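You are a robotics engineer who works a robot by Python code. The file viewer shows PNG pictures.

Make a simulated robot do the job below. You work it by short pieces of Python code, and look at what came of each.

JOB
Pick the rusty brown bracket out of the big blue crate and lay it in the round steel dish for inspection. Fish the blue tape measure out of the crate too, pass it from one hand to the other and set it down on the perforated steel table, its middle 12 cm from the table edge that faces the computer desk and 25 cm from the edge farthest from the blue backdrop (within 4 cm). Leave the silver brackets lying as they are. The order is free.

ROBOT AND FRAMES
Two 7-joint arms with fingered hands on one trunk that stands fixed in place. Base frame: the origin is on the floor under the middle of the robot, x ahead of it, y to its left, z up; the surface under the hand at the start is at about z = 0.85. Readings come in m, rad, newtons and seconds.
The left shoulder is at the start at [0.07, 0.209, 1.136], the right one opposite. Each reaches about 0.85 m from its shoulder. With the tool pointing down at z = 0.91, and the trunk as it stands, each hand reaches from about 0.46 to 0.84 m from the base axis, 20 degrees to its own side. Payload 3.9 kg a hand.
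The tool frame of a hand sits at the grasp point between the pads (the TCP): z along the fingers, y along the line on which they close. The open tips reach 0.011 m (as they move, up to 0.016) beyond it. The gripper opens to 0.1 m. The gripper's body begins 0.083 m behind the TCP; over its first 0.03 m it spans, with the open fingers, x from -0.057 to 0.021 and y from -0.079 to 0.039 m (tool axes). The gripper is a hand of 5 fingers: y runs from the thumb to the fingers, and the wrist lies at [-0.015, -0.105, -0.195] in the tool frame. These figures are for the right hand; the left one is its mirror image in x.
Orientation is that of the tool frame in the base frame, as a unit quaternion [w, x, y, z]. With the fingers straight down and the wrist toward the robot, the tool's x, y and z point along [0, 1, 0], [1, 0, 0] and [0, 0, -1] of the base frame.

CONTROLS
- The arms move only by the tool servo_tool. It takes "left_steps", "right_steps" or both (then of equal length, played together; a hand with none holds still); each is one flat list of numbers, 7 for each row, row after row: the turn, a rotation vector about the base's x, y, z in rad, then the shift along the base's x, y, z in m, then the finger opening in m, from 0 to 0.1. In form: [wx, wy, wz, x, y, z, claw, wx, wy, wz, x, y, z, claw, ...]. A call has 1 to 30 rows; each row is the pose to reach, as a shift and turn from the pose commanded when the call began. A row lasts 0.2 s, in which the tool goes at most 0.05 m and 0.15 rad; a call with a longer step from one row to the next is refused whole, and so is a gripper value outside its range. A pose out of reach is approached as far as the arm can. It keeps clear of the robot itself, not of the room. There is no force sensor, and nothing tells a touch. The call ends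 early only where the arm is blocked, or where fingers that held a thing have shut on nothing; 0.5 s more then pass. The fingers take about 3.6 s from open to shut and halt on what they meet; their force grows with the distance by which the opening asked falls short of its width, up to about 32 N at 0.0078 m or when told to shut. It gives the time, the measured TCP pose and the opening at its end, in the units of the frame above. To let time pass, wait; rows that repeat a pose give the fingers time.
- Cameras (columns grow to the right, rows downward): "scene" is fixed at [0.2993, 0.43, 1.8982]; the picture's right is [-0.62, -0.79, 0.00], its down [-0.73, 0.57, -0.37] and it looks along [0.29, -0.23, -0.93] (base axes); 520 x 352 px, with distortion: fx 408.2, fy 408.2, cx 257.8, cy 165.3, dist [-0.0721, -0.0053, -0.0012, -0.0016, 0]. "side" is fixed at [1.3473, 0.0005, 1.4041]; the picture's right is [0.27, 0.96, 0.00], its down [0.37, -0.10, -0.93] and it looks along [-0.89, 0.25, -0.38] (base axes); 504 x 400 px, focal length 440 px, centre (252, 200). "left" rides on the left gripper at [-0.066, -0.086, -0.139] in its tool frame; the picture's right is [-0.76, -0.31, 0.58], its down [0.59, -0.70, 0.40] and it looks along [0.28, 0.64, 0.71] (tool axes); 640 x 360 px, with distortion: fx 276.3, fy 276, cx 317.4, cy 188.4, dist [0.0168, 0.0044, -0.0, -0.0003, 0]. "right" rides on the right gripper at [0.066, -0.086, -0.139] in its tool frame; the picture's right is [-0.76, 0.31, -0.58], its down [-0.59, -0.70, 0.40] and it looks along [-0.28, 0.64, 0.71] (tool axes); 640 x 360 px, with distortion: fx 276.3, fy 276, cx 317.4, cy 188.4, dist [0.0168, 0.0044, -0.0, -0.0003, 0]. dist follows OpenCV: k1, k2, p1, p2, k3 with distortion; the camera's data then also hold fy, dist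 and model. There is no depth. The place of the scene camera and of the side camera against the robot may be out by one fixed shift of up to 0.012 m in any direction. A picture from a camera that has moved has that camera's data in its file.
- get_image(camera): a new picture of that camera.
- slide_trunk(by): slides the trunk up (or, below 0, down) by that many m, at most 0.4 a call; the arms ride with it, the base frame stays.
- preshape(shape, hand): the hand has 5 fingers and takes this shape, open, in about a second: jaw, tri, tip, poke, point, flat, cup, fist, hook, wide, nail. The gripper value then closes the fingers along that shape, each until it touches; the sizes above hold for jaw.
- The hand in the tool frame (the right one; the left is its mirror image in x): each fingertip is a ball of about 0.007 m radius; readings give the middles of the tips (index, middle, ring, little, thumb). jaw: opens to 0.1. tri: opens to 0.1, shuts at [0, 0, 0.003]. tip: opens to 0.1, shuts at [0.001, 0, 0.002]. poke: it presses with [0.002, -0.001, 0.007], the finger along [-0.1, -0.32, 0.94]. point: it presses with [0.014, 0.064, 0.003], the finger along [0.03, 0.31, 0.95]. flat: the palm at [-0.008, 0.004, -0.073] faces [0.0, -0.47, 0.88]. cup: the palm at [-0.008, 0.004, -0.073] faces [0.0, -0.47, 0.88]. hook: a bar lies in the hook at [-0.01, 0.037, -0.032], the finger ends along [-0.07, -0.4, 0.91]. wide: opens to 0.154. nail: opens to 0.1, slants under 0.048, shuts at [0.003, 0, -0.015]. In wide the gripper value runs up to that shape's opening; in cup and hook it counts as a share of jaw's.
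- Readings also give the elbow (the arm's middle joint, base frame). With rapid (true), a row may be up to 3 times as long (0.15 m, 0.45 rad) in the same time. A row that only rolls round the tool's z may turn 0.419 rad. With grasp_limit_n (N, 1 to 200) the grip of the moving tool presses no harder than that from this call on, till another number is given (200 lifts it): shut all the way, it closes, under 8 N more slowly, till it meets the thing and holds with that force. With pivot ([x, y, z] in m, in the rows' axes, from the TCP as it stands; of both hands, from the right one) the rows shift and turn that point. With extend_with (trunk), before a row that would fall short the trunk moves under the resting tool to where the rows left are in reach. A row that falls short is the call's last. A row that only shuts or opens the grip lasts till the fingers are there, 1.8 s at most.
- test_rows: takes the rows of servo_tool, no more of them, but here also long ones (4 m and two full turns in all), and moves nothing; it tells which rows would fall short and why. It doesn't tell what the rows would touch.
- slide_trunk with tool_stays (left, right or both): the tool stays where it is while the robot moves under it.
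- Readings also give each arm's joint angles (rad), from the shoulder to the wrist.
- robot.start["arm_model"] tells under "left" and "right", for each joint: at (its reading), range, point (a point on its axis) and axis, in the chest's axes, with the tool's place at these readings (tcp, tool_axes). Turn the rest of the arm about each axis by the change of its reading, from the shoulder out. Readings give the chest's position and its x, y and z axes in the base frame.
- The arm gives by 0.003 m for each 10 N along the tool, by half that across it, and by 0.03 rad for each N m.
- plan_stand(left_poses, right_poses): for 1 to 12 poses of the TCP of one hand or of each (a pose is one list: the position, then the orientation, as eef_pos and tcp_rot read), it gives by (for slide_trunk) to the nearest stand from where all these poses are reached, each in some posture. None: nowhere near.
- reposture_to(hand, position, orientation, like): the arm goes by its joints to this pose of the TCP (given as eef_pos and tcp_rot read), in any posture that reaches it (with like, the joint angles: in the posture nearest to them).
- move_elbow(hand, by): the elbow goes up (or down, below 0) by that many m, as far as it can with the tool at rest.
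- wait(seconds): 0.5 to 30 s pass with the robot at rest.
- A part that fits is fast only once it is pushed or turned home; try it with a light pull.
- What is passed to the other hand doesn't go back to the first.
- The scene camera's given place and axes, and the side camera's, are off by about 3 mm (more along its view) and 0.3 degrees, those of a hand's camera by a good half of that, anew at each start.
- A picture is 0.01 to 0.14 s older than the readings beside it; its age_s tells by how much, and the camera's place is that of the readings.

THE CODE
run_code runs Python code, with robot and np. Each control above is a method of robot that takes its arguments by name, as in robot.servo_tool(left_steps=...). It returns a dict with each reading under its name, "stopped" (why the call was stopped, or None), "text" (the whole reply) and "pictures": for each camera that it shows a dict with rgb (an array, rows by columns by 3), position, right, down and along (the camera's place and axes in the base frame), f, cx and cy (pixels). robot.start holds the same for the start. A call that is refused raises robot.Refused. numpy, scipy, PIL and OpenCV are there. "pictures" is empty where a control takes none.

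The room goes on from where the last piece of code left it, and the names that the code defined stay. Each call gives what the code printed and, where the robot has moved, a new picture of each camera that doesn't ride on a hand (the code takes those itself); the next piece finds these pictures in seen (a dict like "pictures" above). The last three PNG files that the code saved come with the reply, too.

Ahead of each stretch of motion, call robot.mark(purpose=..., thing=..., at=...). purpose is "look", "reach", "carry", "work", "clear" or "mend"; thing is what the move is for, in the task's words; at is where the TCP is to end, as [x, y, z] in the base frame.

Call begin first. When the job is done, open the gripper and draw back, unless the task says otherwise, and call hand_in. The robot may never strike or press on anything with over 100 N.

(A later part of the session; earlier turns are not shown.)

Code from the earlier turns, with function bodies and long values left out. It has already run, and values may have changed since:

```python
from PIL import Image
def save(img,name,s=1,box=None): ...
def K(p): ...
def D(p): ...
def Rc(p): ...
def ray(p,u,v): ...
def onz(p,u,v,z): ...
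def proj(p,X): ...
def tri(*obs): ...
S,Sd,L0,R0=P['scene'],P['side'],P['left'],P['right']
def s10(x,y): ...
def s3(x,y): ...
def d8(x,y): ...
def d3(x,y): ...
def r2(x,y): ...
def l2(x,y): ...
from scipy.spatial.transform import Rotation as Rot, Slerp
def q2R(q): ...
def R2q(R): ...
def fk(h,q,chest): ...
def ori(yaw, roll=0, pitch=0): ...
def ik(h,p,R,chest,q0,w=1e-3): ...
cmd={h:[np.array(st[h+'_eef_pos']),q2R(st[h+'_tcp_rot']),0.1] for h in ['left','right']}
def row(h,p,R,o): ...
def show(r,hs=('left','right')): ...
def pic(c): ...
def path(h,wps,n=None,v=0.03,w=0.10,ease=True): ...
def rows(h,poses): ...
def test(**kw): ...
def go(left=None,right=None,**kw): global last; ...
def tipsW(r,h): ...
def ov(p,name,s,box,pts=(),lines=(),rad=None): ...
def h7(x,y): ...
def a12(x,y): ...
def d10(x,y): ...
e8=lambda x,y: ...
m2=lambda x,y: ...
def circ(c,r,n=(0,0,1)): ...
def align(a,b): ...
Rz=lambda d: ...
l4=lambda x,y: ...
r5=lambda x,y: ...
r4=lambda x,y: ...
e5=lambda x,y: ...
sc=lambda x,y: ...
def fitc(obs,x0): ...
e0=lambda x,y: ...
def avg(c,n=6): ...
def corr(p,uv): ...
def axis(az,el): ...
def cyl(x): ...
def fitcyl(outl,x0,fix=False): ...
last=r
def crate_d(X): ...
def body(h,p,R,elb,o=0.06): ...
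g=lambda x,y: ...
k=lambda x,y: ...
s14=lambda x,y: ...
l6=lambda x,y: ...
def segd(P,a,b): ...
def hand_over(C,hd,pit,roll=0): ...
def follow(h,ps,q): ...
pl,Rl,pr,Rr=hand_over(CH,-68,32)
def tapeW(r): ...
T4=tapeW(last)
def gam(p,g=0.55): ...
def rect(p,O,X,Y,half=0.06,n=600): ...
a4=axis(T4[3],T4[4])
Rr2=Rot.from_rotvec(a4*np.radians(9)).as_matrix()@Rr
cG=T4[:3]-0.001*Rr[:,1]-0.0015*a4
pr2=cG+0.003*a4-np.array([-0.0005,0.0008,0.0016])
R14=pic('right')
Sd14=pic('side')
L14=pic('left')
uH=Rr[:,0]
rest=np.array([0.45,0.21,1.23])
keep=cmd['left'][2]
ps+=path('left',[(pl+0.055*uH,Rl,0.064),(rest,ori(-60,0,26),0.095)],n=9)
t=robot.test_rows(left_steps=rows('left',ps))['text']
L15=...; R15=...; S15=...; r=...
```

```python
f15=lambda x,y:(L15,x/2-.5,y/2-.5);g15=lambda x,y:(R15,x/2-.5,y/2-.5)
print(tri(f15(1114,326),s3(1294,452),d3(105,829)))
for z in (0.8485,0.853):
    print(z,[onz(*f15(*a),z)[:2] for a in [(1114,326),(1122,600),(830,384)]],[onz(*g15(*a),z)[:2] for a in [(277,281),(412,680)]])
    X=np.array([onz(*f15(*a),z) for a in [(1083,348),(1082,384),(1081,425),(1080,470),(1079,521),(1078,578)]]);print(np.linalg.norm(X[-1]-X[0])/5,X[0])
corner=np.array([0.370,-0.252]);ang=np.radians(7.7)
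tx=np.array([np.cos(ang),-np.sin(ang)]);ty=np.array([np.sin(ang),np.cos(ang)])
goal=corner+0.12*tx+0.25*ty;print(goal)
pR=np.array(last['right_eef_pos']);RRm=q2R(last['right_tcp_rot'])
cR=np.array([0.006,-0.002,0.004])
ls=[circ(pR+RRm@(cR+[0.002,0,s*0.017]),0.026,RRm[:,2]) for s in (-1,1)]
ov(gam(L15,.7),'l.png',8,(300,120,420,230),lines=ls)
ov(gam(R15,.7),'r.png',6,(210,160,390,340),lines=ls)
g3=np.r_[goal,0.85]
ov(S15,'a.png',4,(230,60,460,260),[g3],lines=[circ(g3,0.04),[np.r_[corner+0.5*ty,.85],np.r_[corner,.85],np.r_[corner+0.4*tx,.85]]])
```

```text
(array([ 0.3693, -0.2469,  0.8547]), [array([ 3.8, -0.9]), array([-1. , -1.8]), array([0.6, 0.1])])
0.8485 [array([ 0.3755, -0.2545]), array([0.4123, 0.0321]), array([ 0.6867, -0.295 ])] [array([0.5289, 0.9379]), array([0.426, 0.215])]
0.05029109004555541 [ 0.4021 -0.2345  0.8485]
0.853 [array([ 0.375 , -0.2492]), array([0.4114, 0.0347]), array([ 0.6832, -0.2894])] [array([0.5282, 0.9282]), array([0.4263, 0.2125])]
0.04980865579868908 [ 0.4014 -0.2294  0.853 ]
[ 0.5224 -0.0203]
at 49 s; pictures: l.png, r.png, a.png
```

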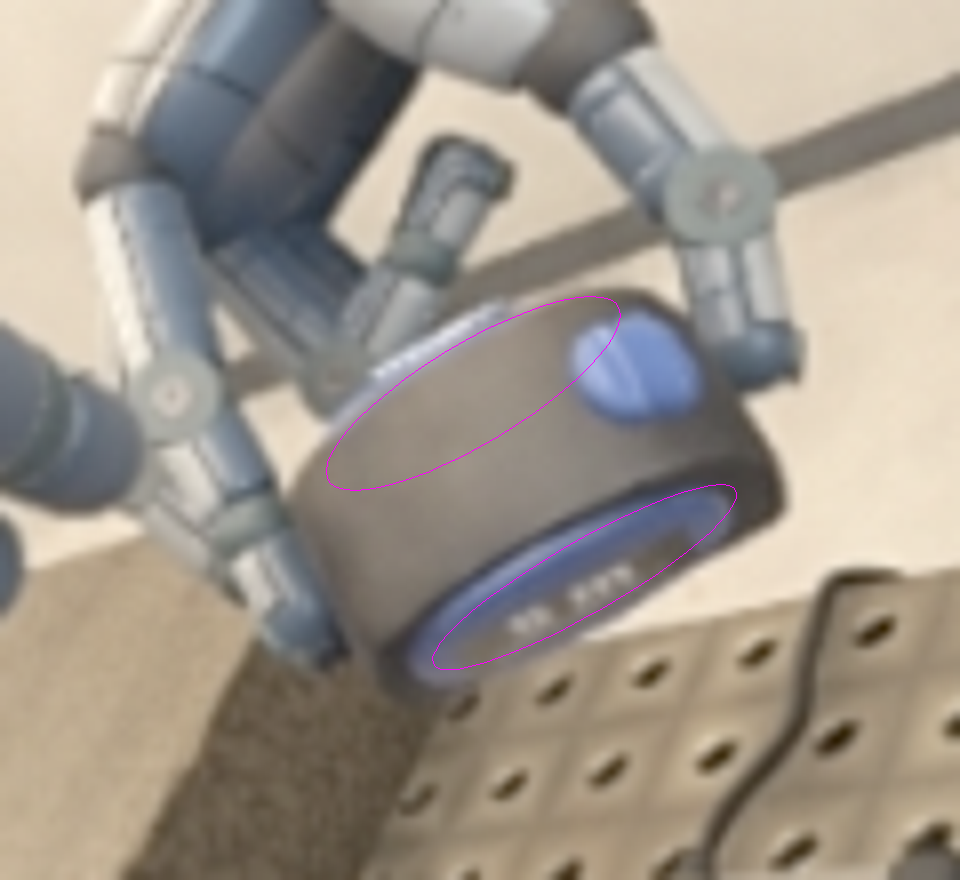

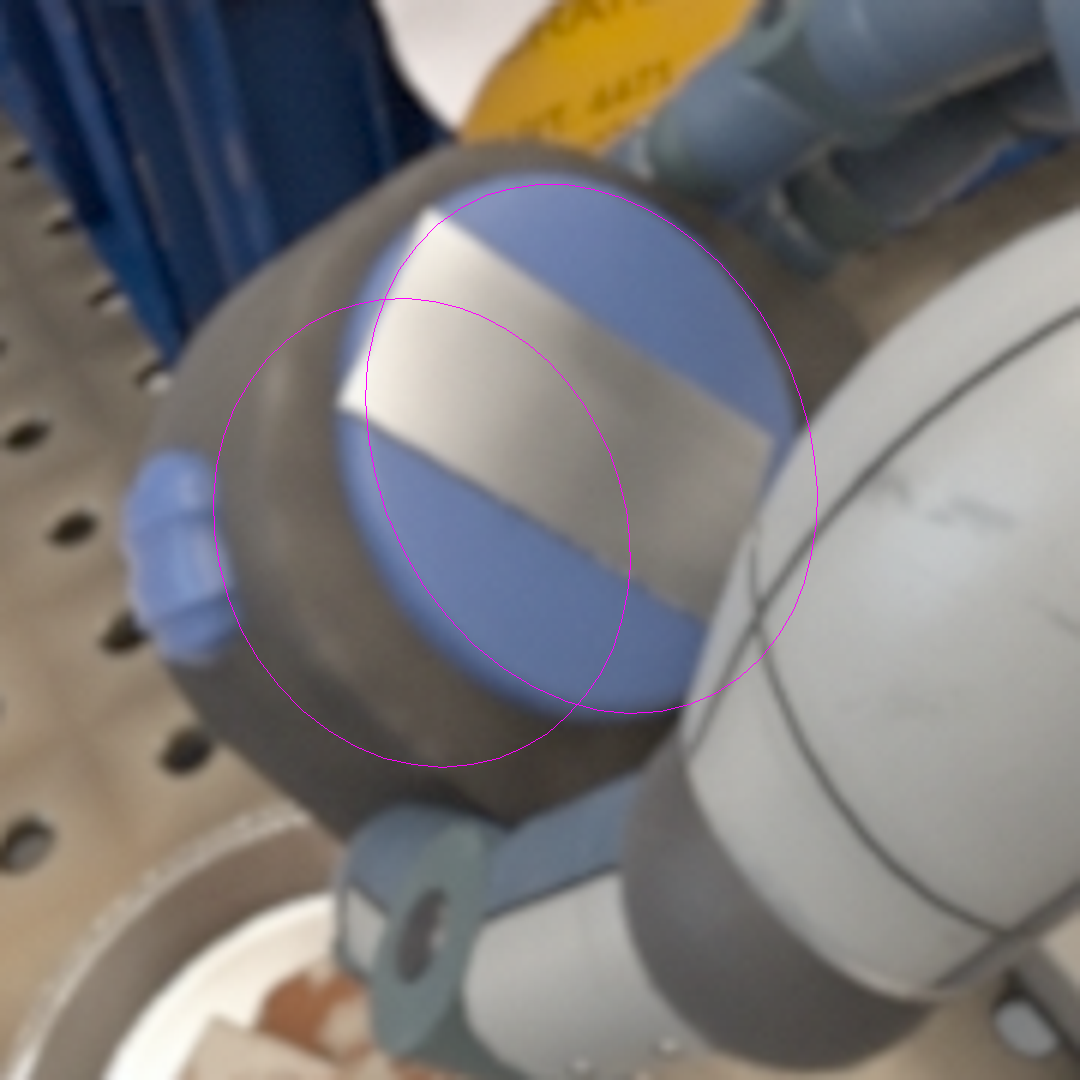

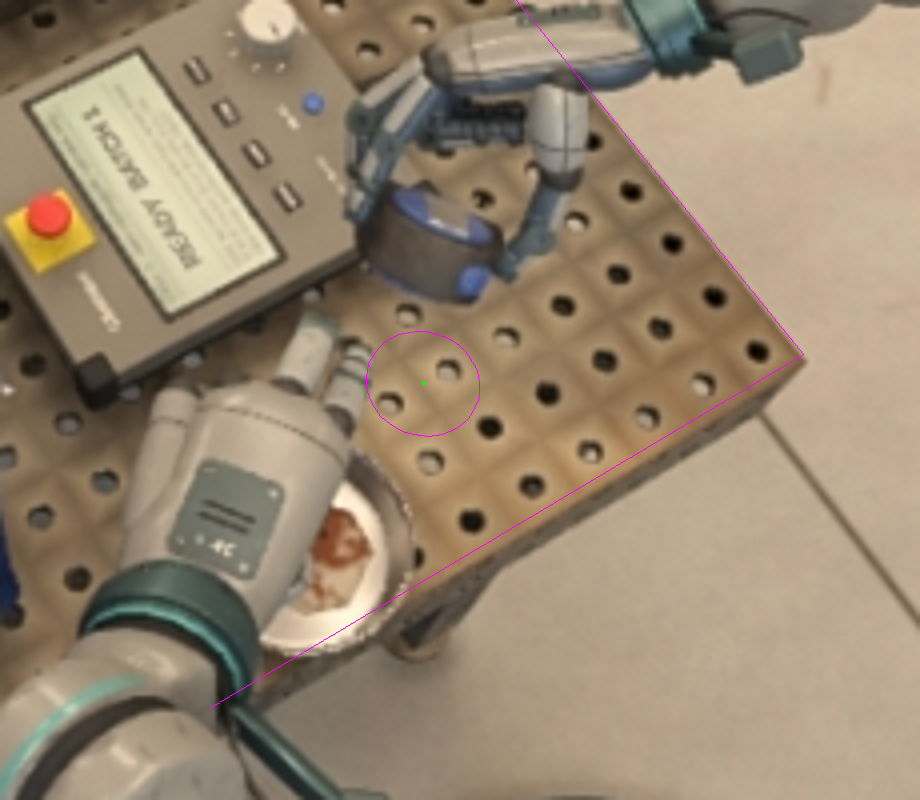

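```python
RP=ori(28);PP=np.r_[goal-(RP@[0.007,-0.001,0])[:2],0.8725]
print(onz(*s3(762,478),0.87),onz(*s3(1015,345),0.87))
ps=path('right',[(PP+[0,0.008,0.10],ori(28,6),0.0),(PP+[0,0,0.008],RP,0.0)],n=14)
ps+=[(PP+[0,0,0.003],RP,0.0),(PP,RP,0.0)]
print(Rr2[:,2],ori(28,6)[:,2])
t=robot.test_rows(right_steps=rows('right',ps))['text'];print(t)
if t.startswith('every row') and Rr2[:2,2]@ori(28,6)[:2,2]>0:
    robot.mark(purpose='carry',thing='blue tape measure',at=[float(v) for v in PP])
    r=go(right=ps)
    R16=pic('right');Sd16=pic('side');L16=pic('left')
    ov(gam(Sd16,.7),'b.png',10,(85,235,185,325),tipsW(last,'right'))
    ov(gam(R16,.7),'r.png',2,(0,0,640,360),tipsW(last,'right'))
    ov(gam(L16,.7),'l.png',6,(410,180,580,340),tipsW(last,'right'))
```

```text
[0.6481 0.1718 0.87  ] [ 0.6079 -0.1037  0.87  ]
[-0.2717  0.6087 -0.7454] [-0.0491  0.0923 -0.9945]
every row is in reach
right fingertips at the last pose, as now bent (base frame): [[0.556, 0.0, 0.87], [0.567, -0.015, 0.87], [0.521, -0.055, 0.929], [0.527, -0.062, 0.937], [0.49, -0.046, 0.87]]
t 52.3 stopped None chest [0.0006, -0.0002, 1.1965]
right [0.5268, -0.0254, 0.8747] [0.001, 0.514, 0.858, 0.001] open 0.0607 elbow [0.3106, -0.368, 1.2067] q [1.674, 0.679, 1.091, 1.918, 0.632, 0.878, -2.239]
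  tips [[0.0105, 0.0376, 0.0041], [-0.0096, 0.0401, 0.0045], [-0.0231, -0.0188, -0.055], [-0.032, -0.0172, -0.0629], [-0.0011, -0.0418, 0.0041]]
  err [0.0002 0.0006 0.0022] [ 0.0007 -0.0027  0.0026]
at 52 s; pictures: scene, side, b.png, r.png, l.png
```

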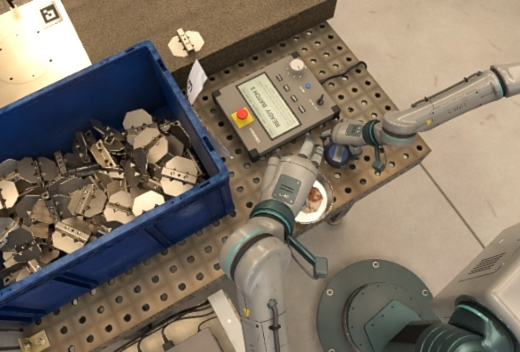

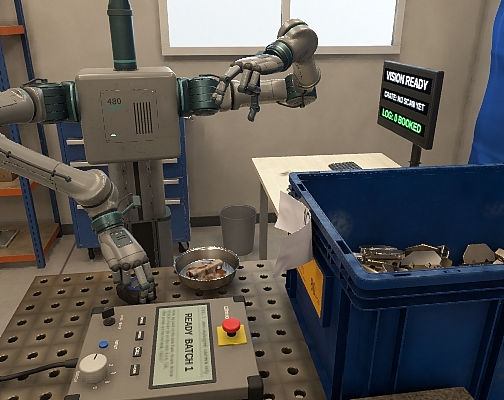

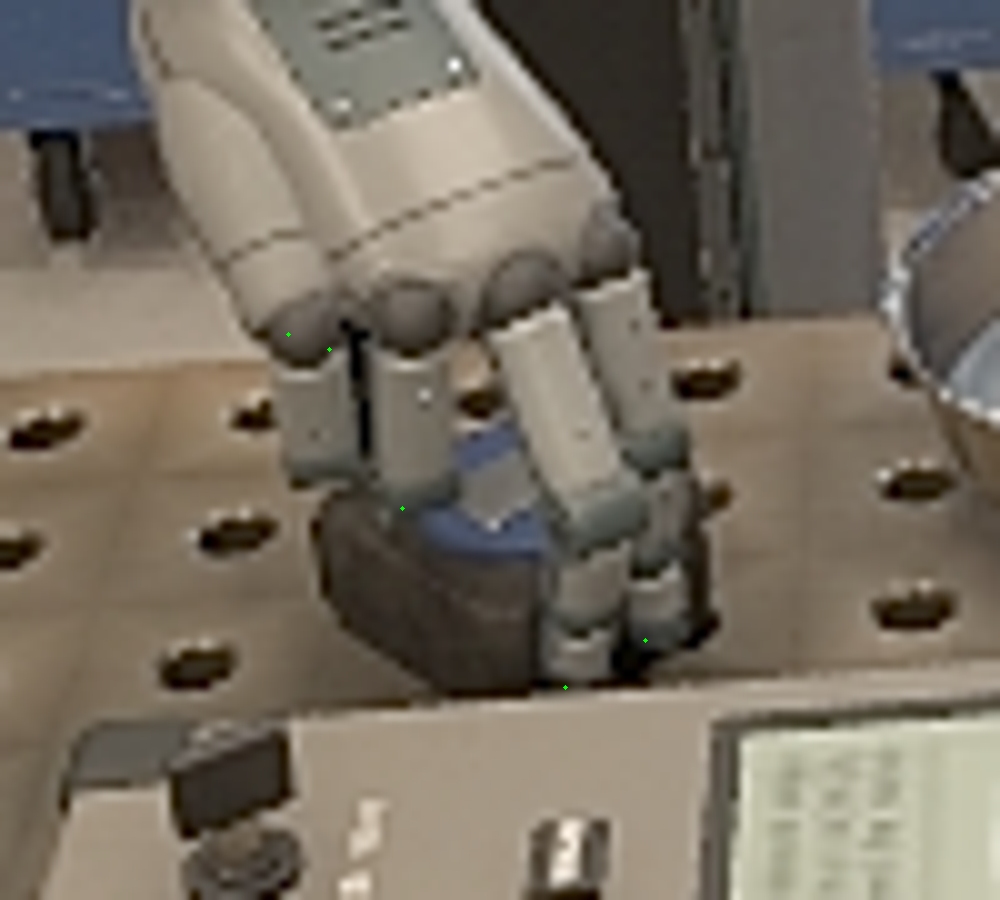

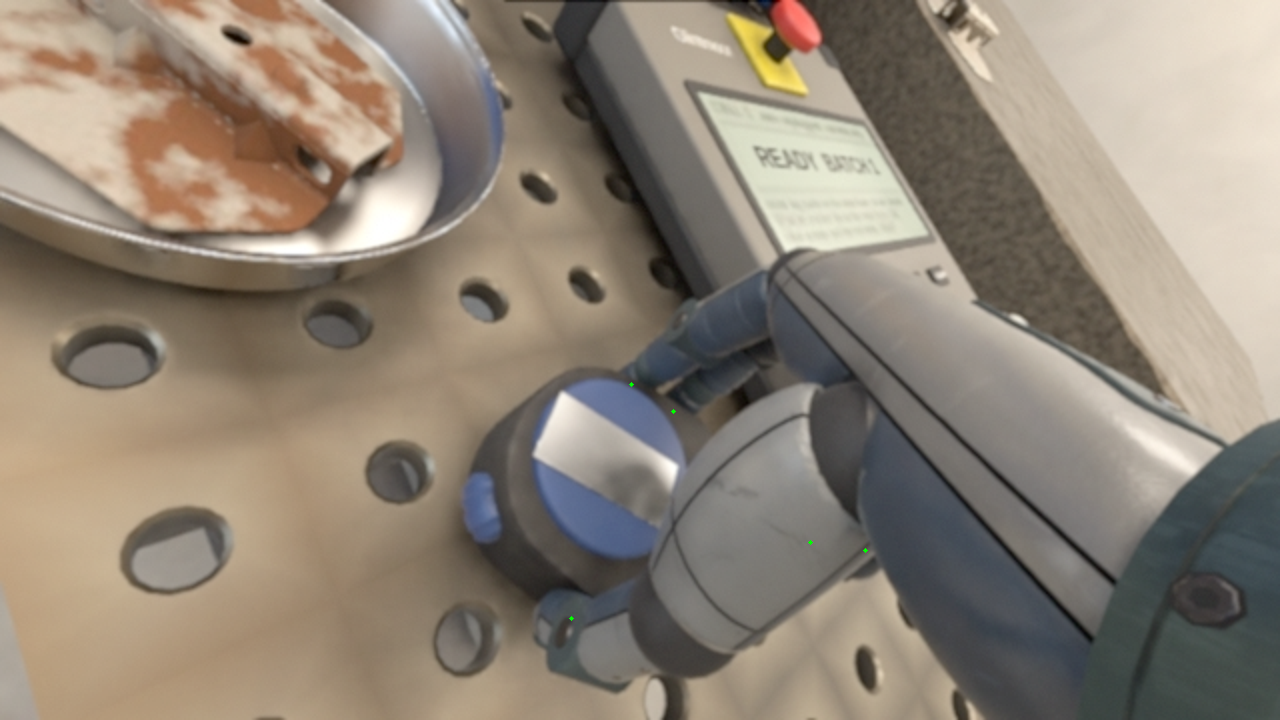

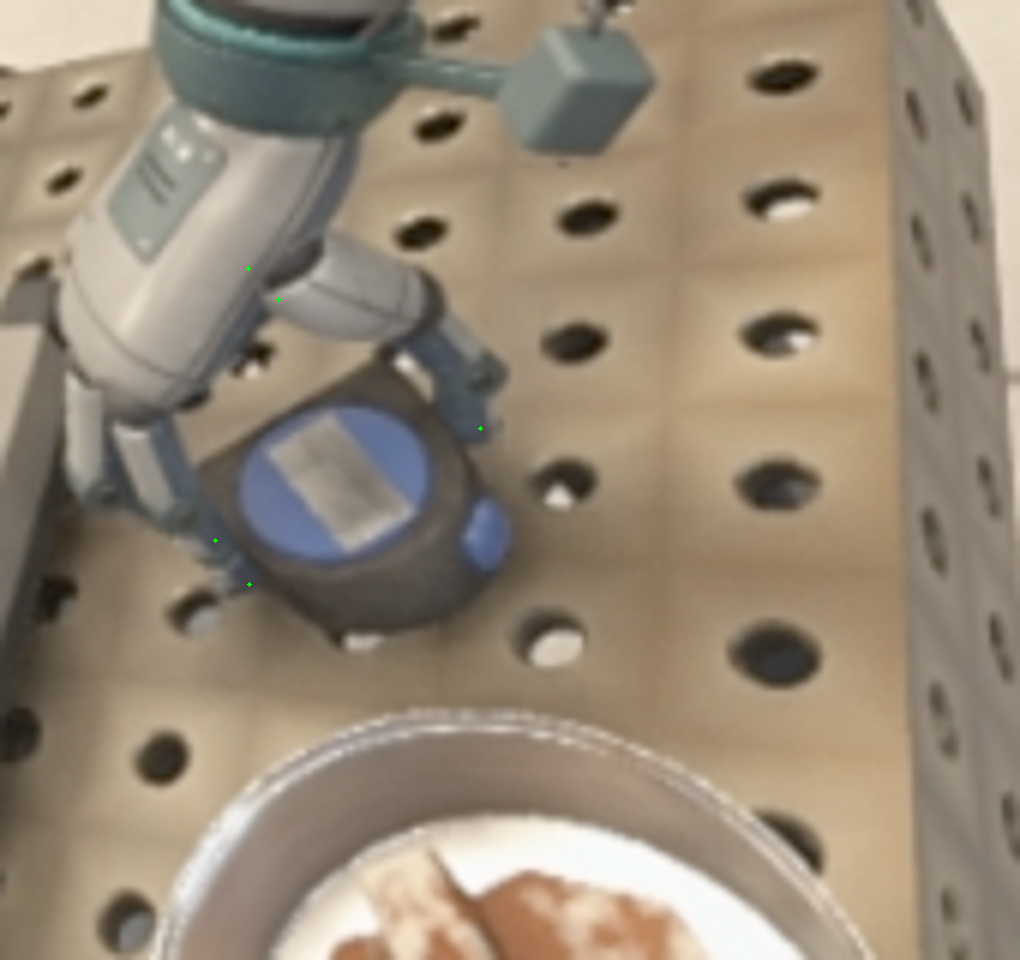

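```python
hp={(0,0):(177,549),(1,0):(400,472),(0,1):(108,353),(1,1):(338,324),(2,1):(484,301),(3,1):(587,285),(1,-1):(468,639),(3,2):(539,187)}
for z in (0.846,0.85,0.854):
    X=np.array([onz(R16,u/2-.5,v/2-.5,z)[:2] for u,v in hp.values()]);A_=np.c_[np.array(list(hp.keys())),np.ones(len(hp))]
    M=np.linalg.lstsq(A_,X,rcond=None)[0];print(z,np.linalg.norm(M[:2],axis=1),M[2],np.abs(A_@M-X).max(), 'goal',np.array([1.9,-0.5,1])@M)
```

```text
0.846 [0.0509 0.0507] [0.4295 0.02  ] 0.0007866312934591696 goal [ 0.522  -0.0181]
0.85 [0.0497 0.0495] [0.4292 0.0194] 0.0007677672336639726 goal [ 0.5195 -0.0178]
0.854 [0.0485 0.0483] [0.429  0.0187] 0.0007489031738687965 goal [ 0.5171 -0.0176]
at 52 s; pictures: none, as the robot has not moved
```

```python
P2=PP+[-0.001,0.001,-0.0035]
r=go(right=[(P2,RP,0.0)])
endR=np.array([0.46,-0.14,1.06])
robot.mark(purpose='clear',thing='blue tape measure',at=[float(v) for v in endR])
ps=[(P2,RP,0.094)]
cmd['right'][2]=0.094
ps+=path('right',[(P2+[-0.002,-0.003,0.055],RP,0.1),(endR,ori(22),0.1)],n=10)
t=robot.test_rows(right_steps=rows('right',ps))['text'];print(t)
if t.startswith('every row'):
    r=go(right=ps)
    S17=avg('scene',4);Sd17=pic('side');L17=pic('left');R17=pic('right')
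    box=(0,60,240,310)
    a=Image.fromarray(S['rgb']).crop(box).resize((840,875),Image.BICUBIC);b=Image.fromarray(S17['rgb']).crop(box).resize((840,875),Image.BICUBIC)
    Image.fromarray(np.hstack([a,b])).save('a.png')
    ov(L17,'l.png',4,(380,140,620,360),[np.r_[goal,0.886]],lines=[circ(np.r_[goal,0.886],0.04)])
    ov(R17,'r.png',2,(0,0,640,360),[np.r_[goal,0.886]])
```

```text
t 52.8 stopped None chest [-0.0002, -0.0002, 1.1962]
right [0.5256, -0.0244, 0.8746] [0.001, 0.514, 0.858, -0.001] open 0.061 elbow [0.3129, -0.3671, 1.2063] q [1.672, 0.674, 1.089, 1.915, 0.628, 0.878, -2.236]
  tips [[0.0105, 0.0376, 0.0041], [-0.0096, 0.0401, 0.0045], [-0.0231, -0.0188, -0.055], [-0.032, -0.0172, -0.0629], [-0.0011, -0.0418, 0.0041]]
  err [0.     0.0006 0.0056] [-0.0027 -0.0007  0.0026]
every row is in reach
right fingertips at the last pose, as now bent (base frame): [[0.492, -0.116, 1.058], [0.501, -0.134, 1.058], [0.452, -0.168, 1.117], [0.457, -0.176, 1.125], [0.422, -0.157, 1.058]]
t 56.3 stopped None chest [0.0002, -0.0004, 1.1964]
right [0.461, -0.1412, 1.0618] [0.0, 0.558, 0.83, -0.001] open 0.0998 elbow [0.175, -0.4745, 1.2583] q [2.18, 1.234, 1.147, 2.328, 1.03, 1.25, -2.704]
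  tips [[0.0085, 0.0568, -0.0006], [-0.0092, 0.0573, 0.0042], [-0.0228, -0.0173, -0.0408], [-0.0333, -0.0162, -0.049], [0.0003, -0.0583, 0.0023]]
  err [ 0.001  -0.0012  0.0018] [-0.0017  0.0011  0.0031]
at 56 s; pictures: scene, side, a.png, l.png, r.png
```

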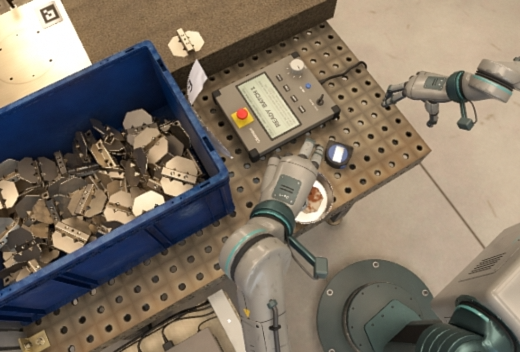

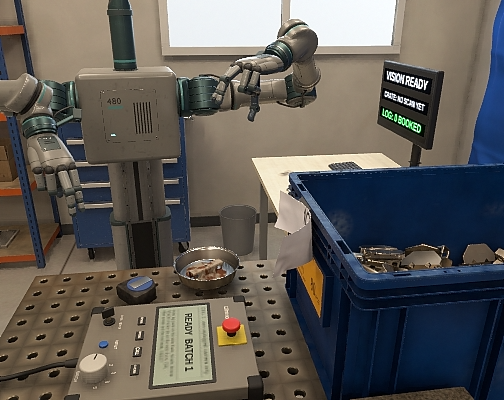

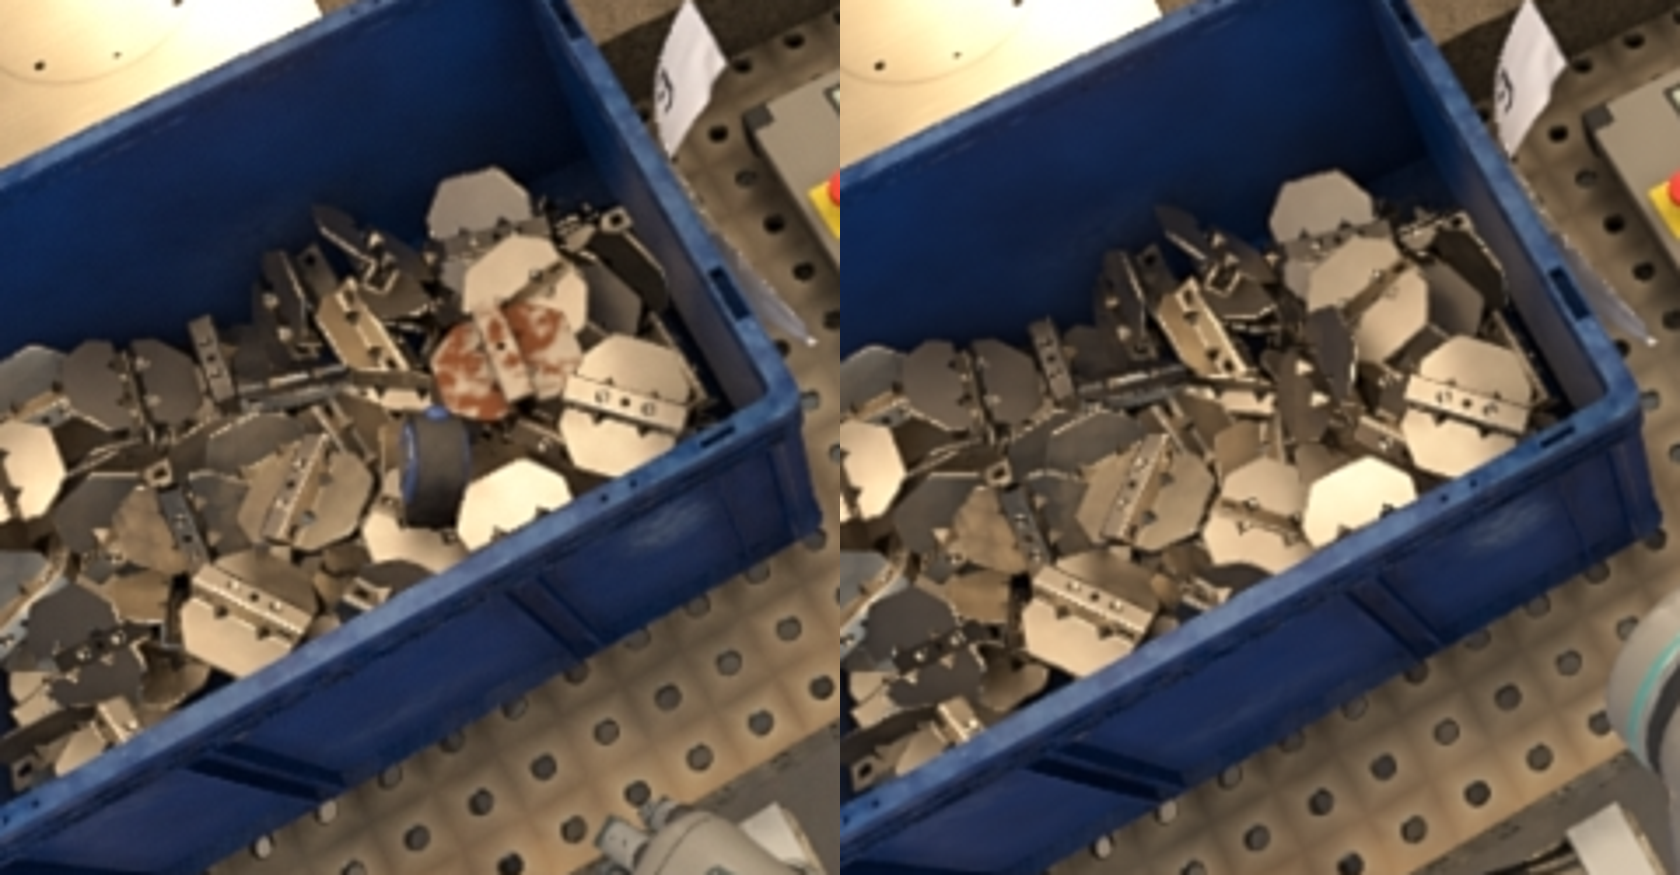

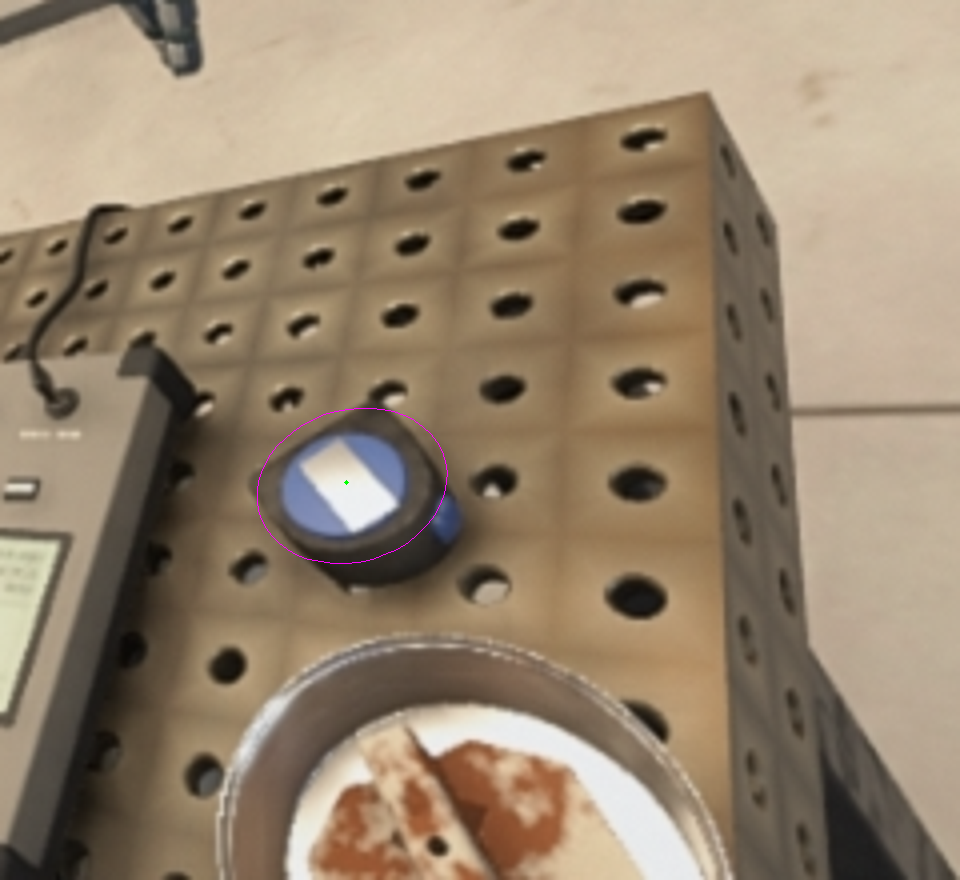

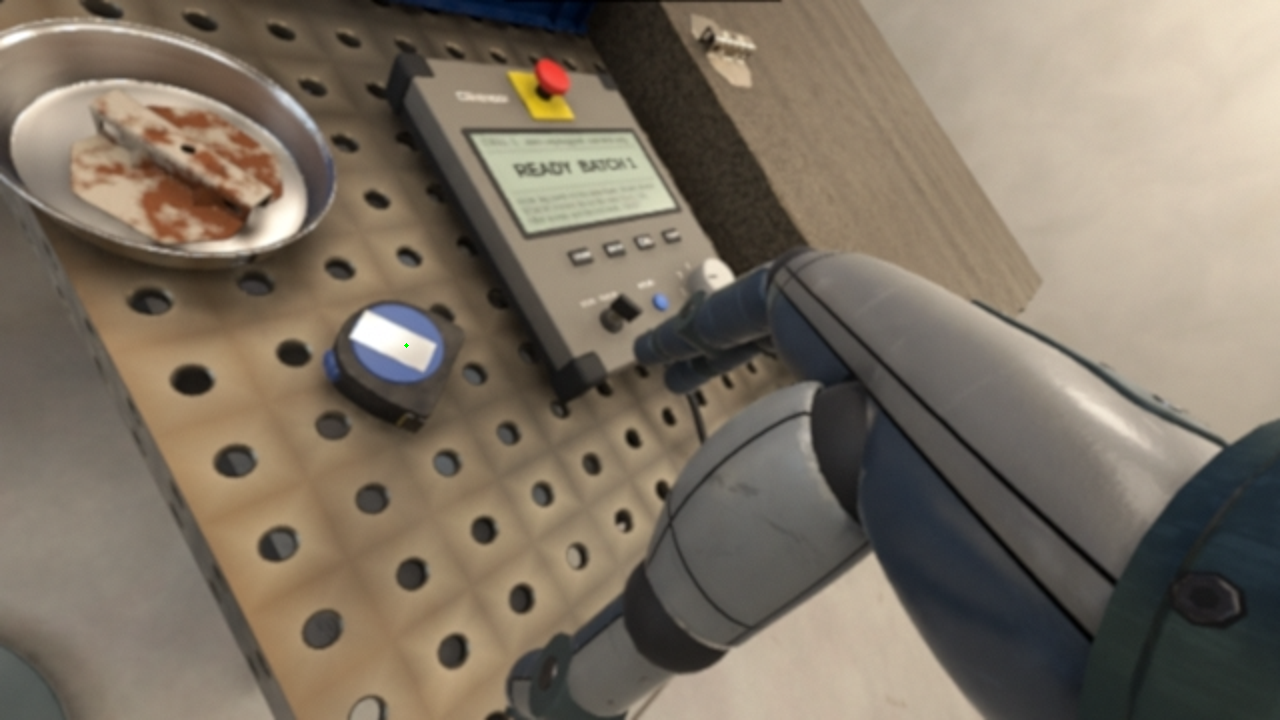

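```python
X,e=tri((L17,380+344/4-.5,140+485/4-.5),(R17,397/2-.5,342/2-.5));print(X,e)
print('from desk edge',(X[:2]-corner)@tx,'from far edge',(X[:2]-corner)@ty)
```

```text
[ 0.5202 -0.0166  0.8878] [array([1.3, 0.3]), array([ 1.5, -0.8])]
from desk edge 0.11735549047892936 from far edge 0.2533645909527468
at 56 s; pictures: none, as the robot has not moved
```

Request:
hand_in()

```text
Handed in.
```

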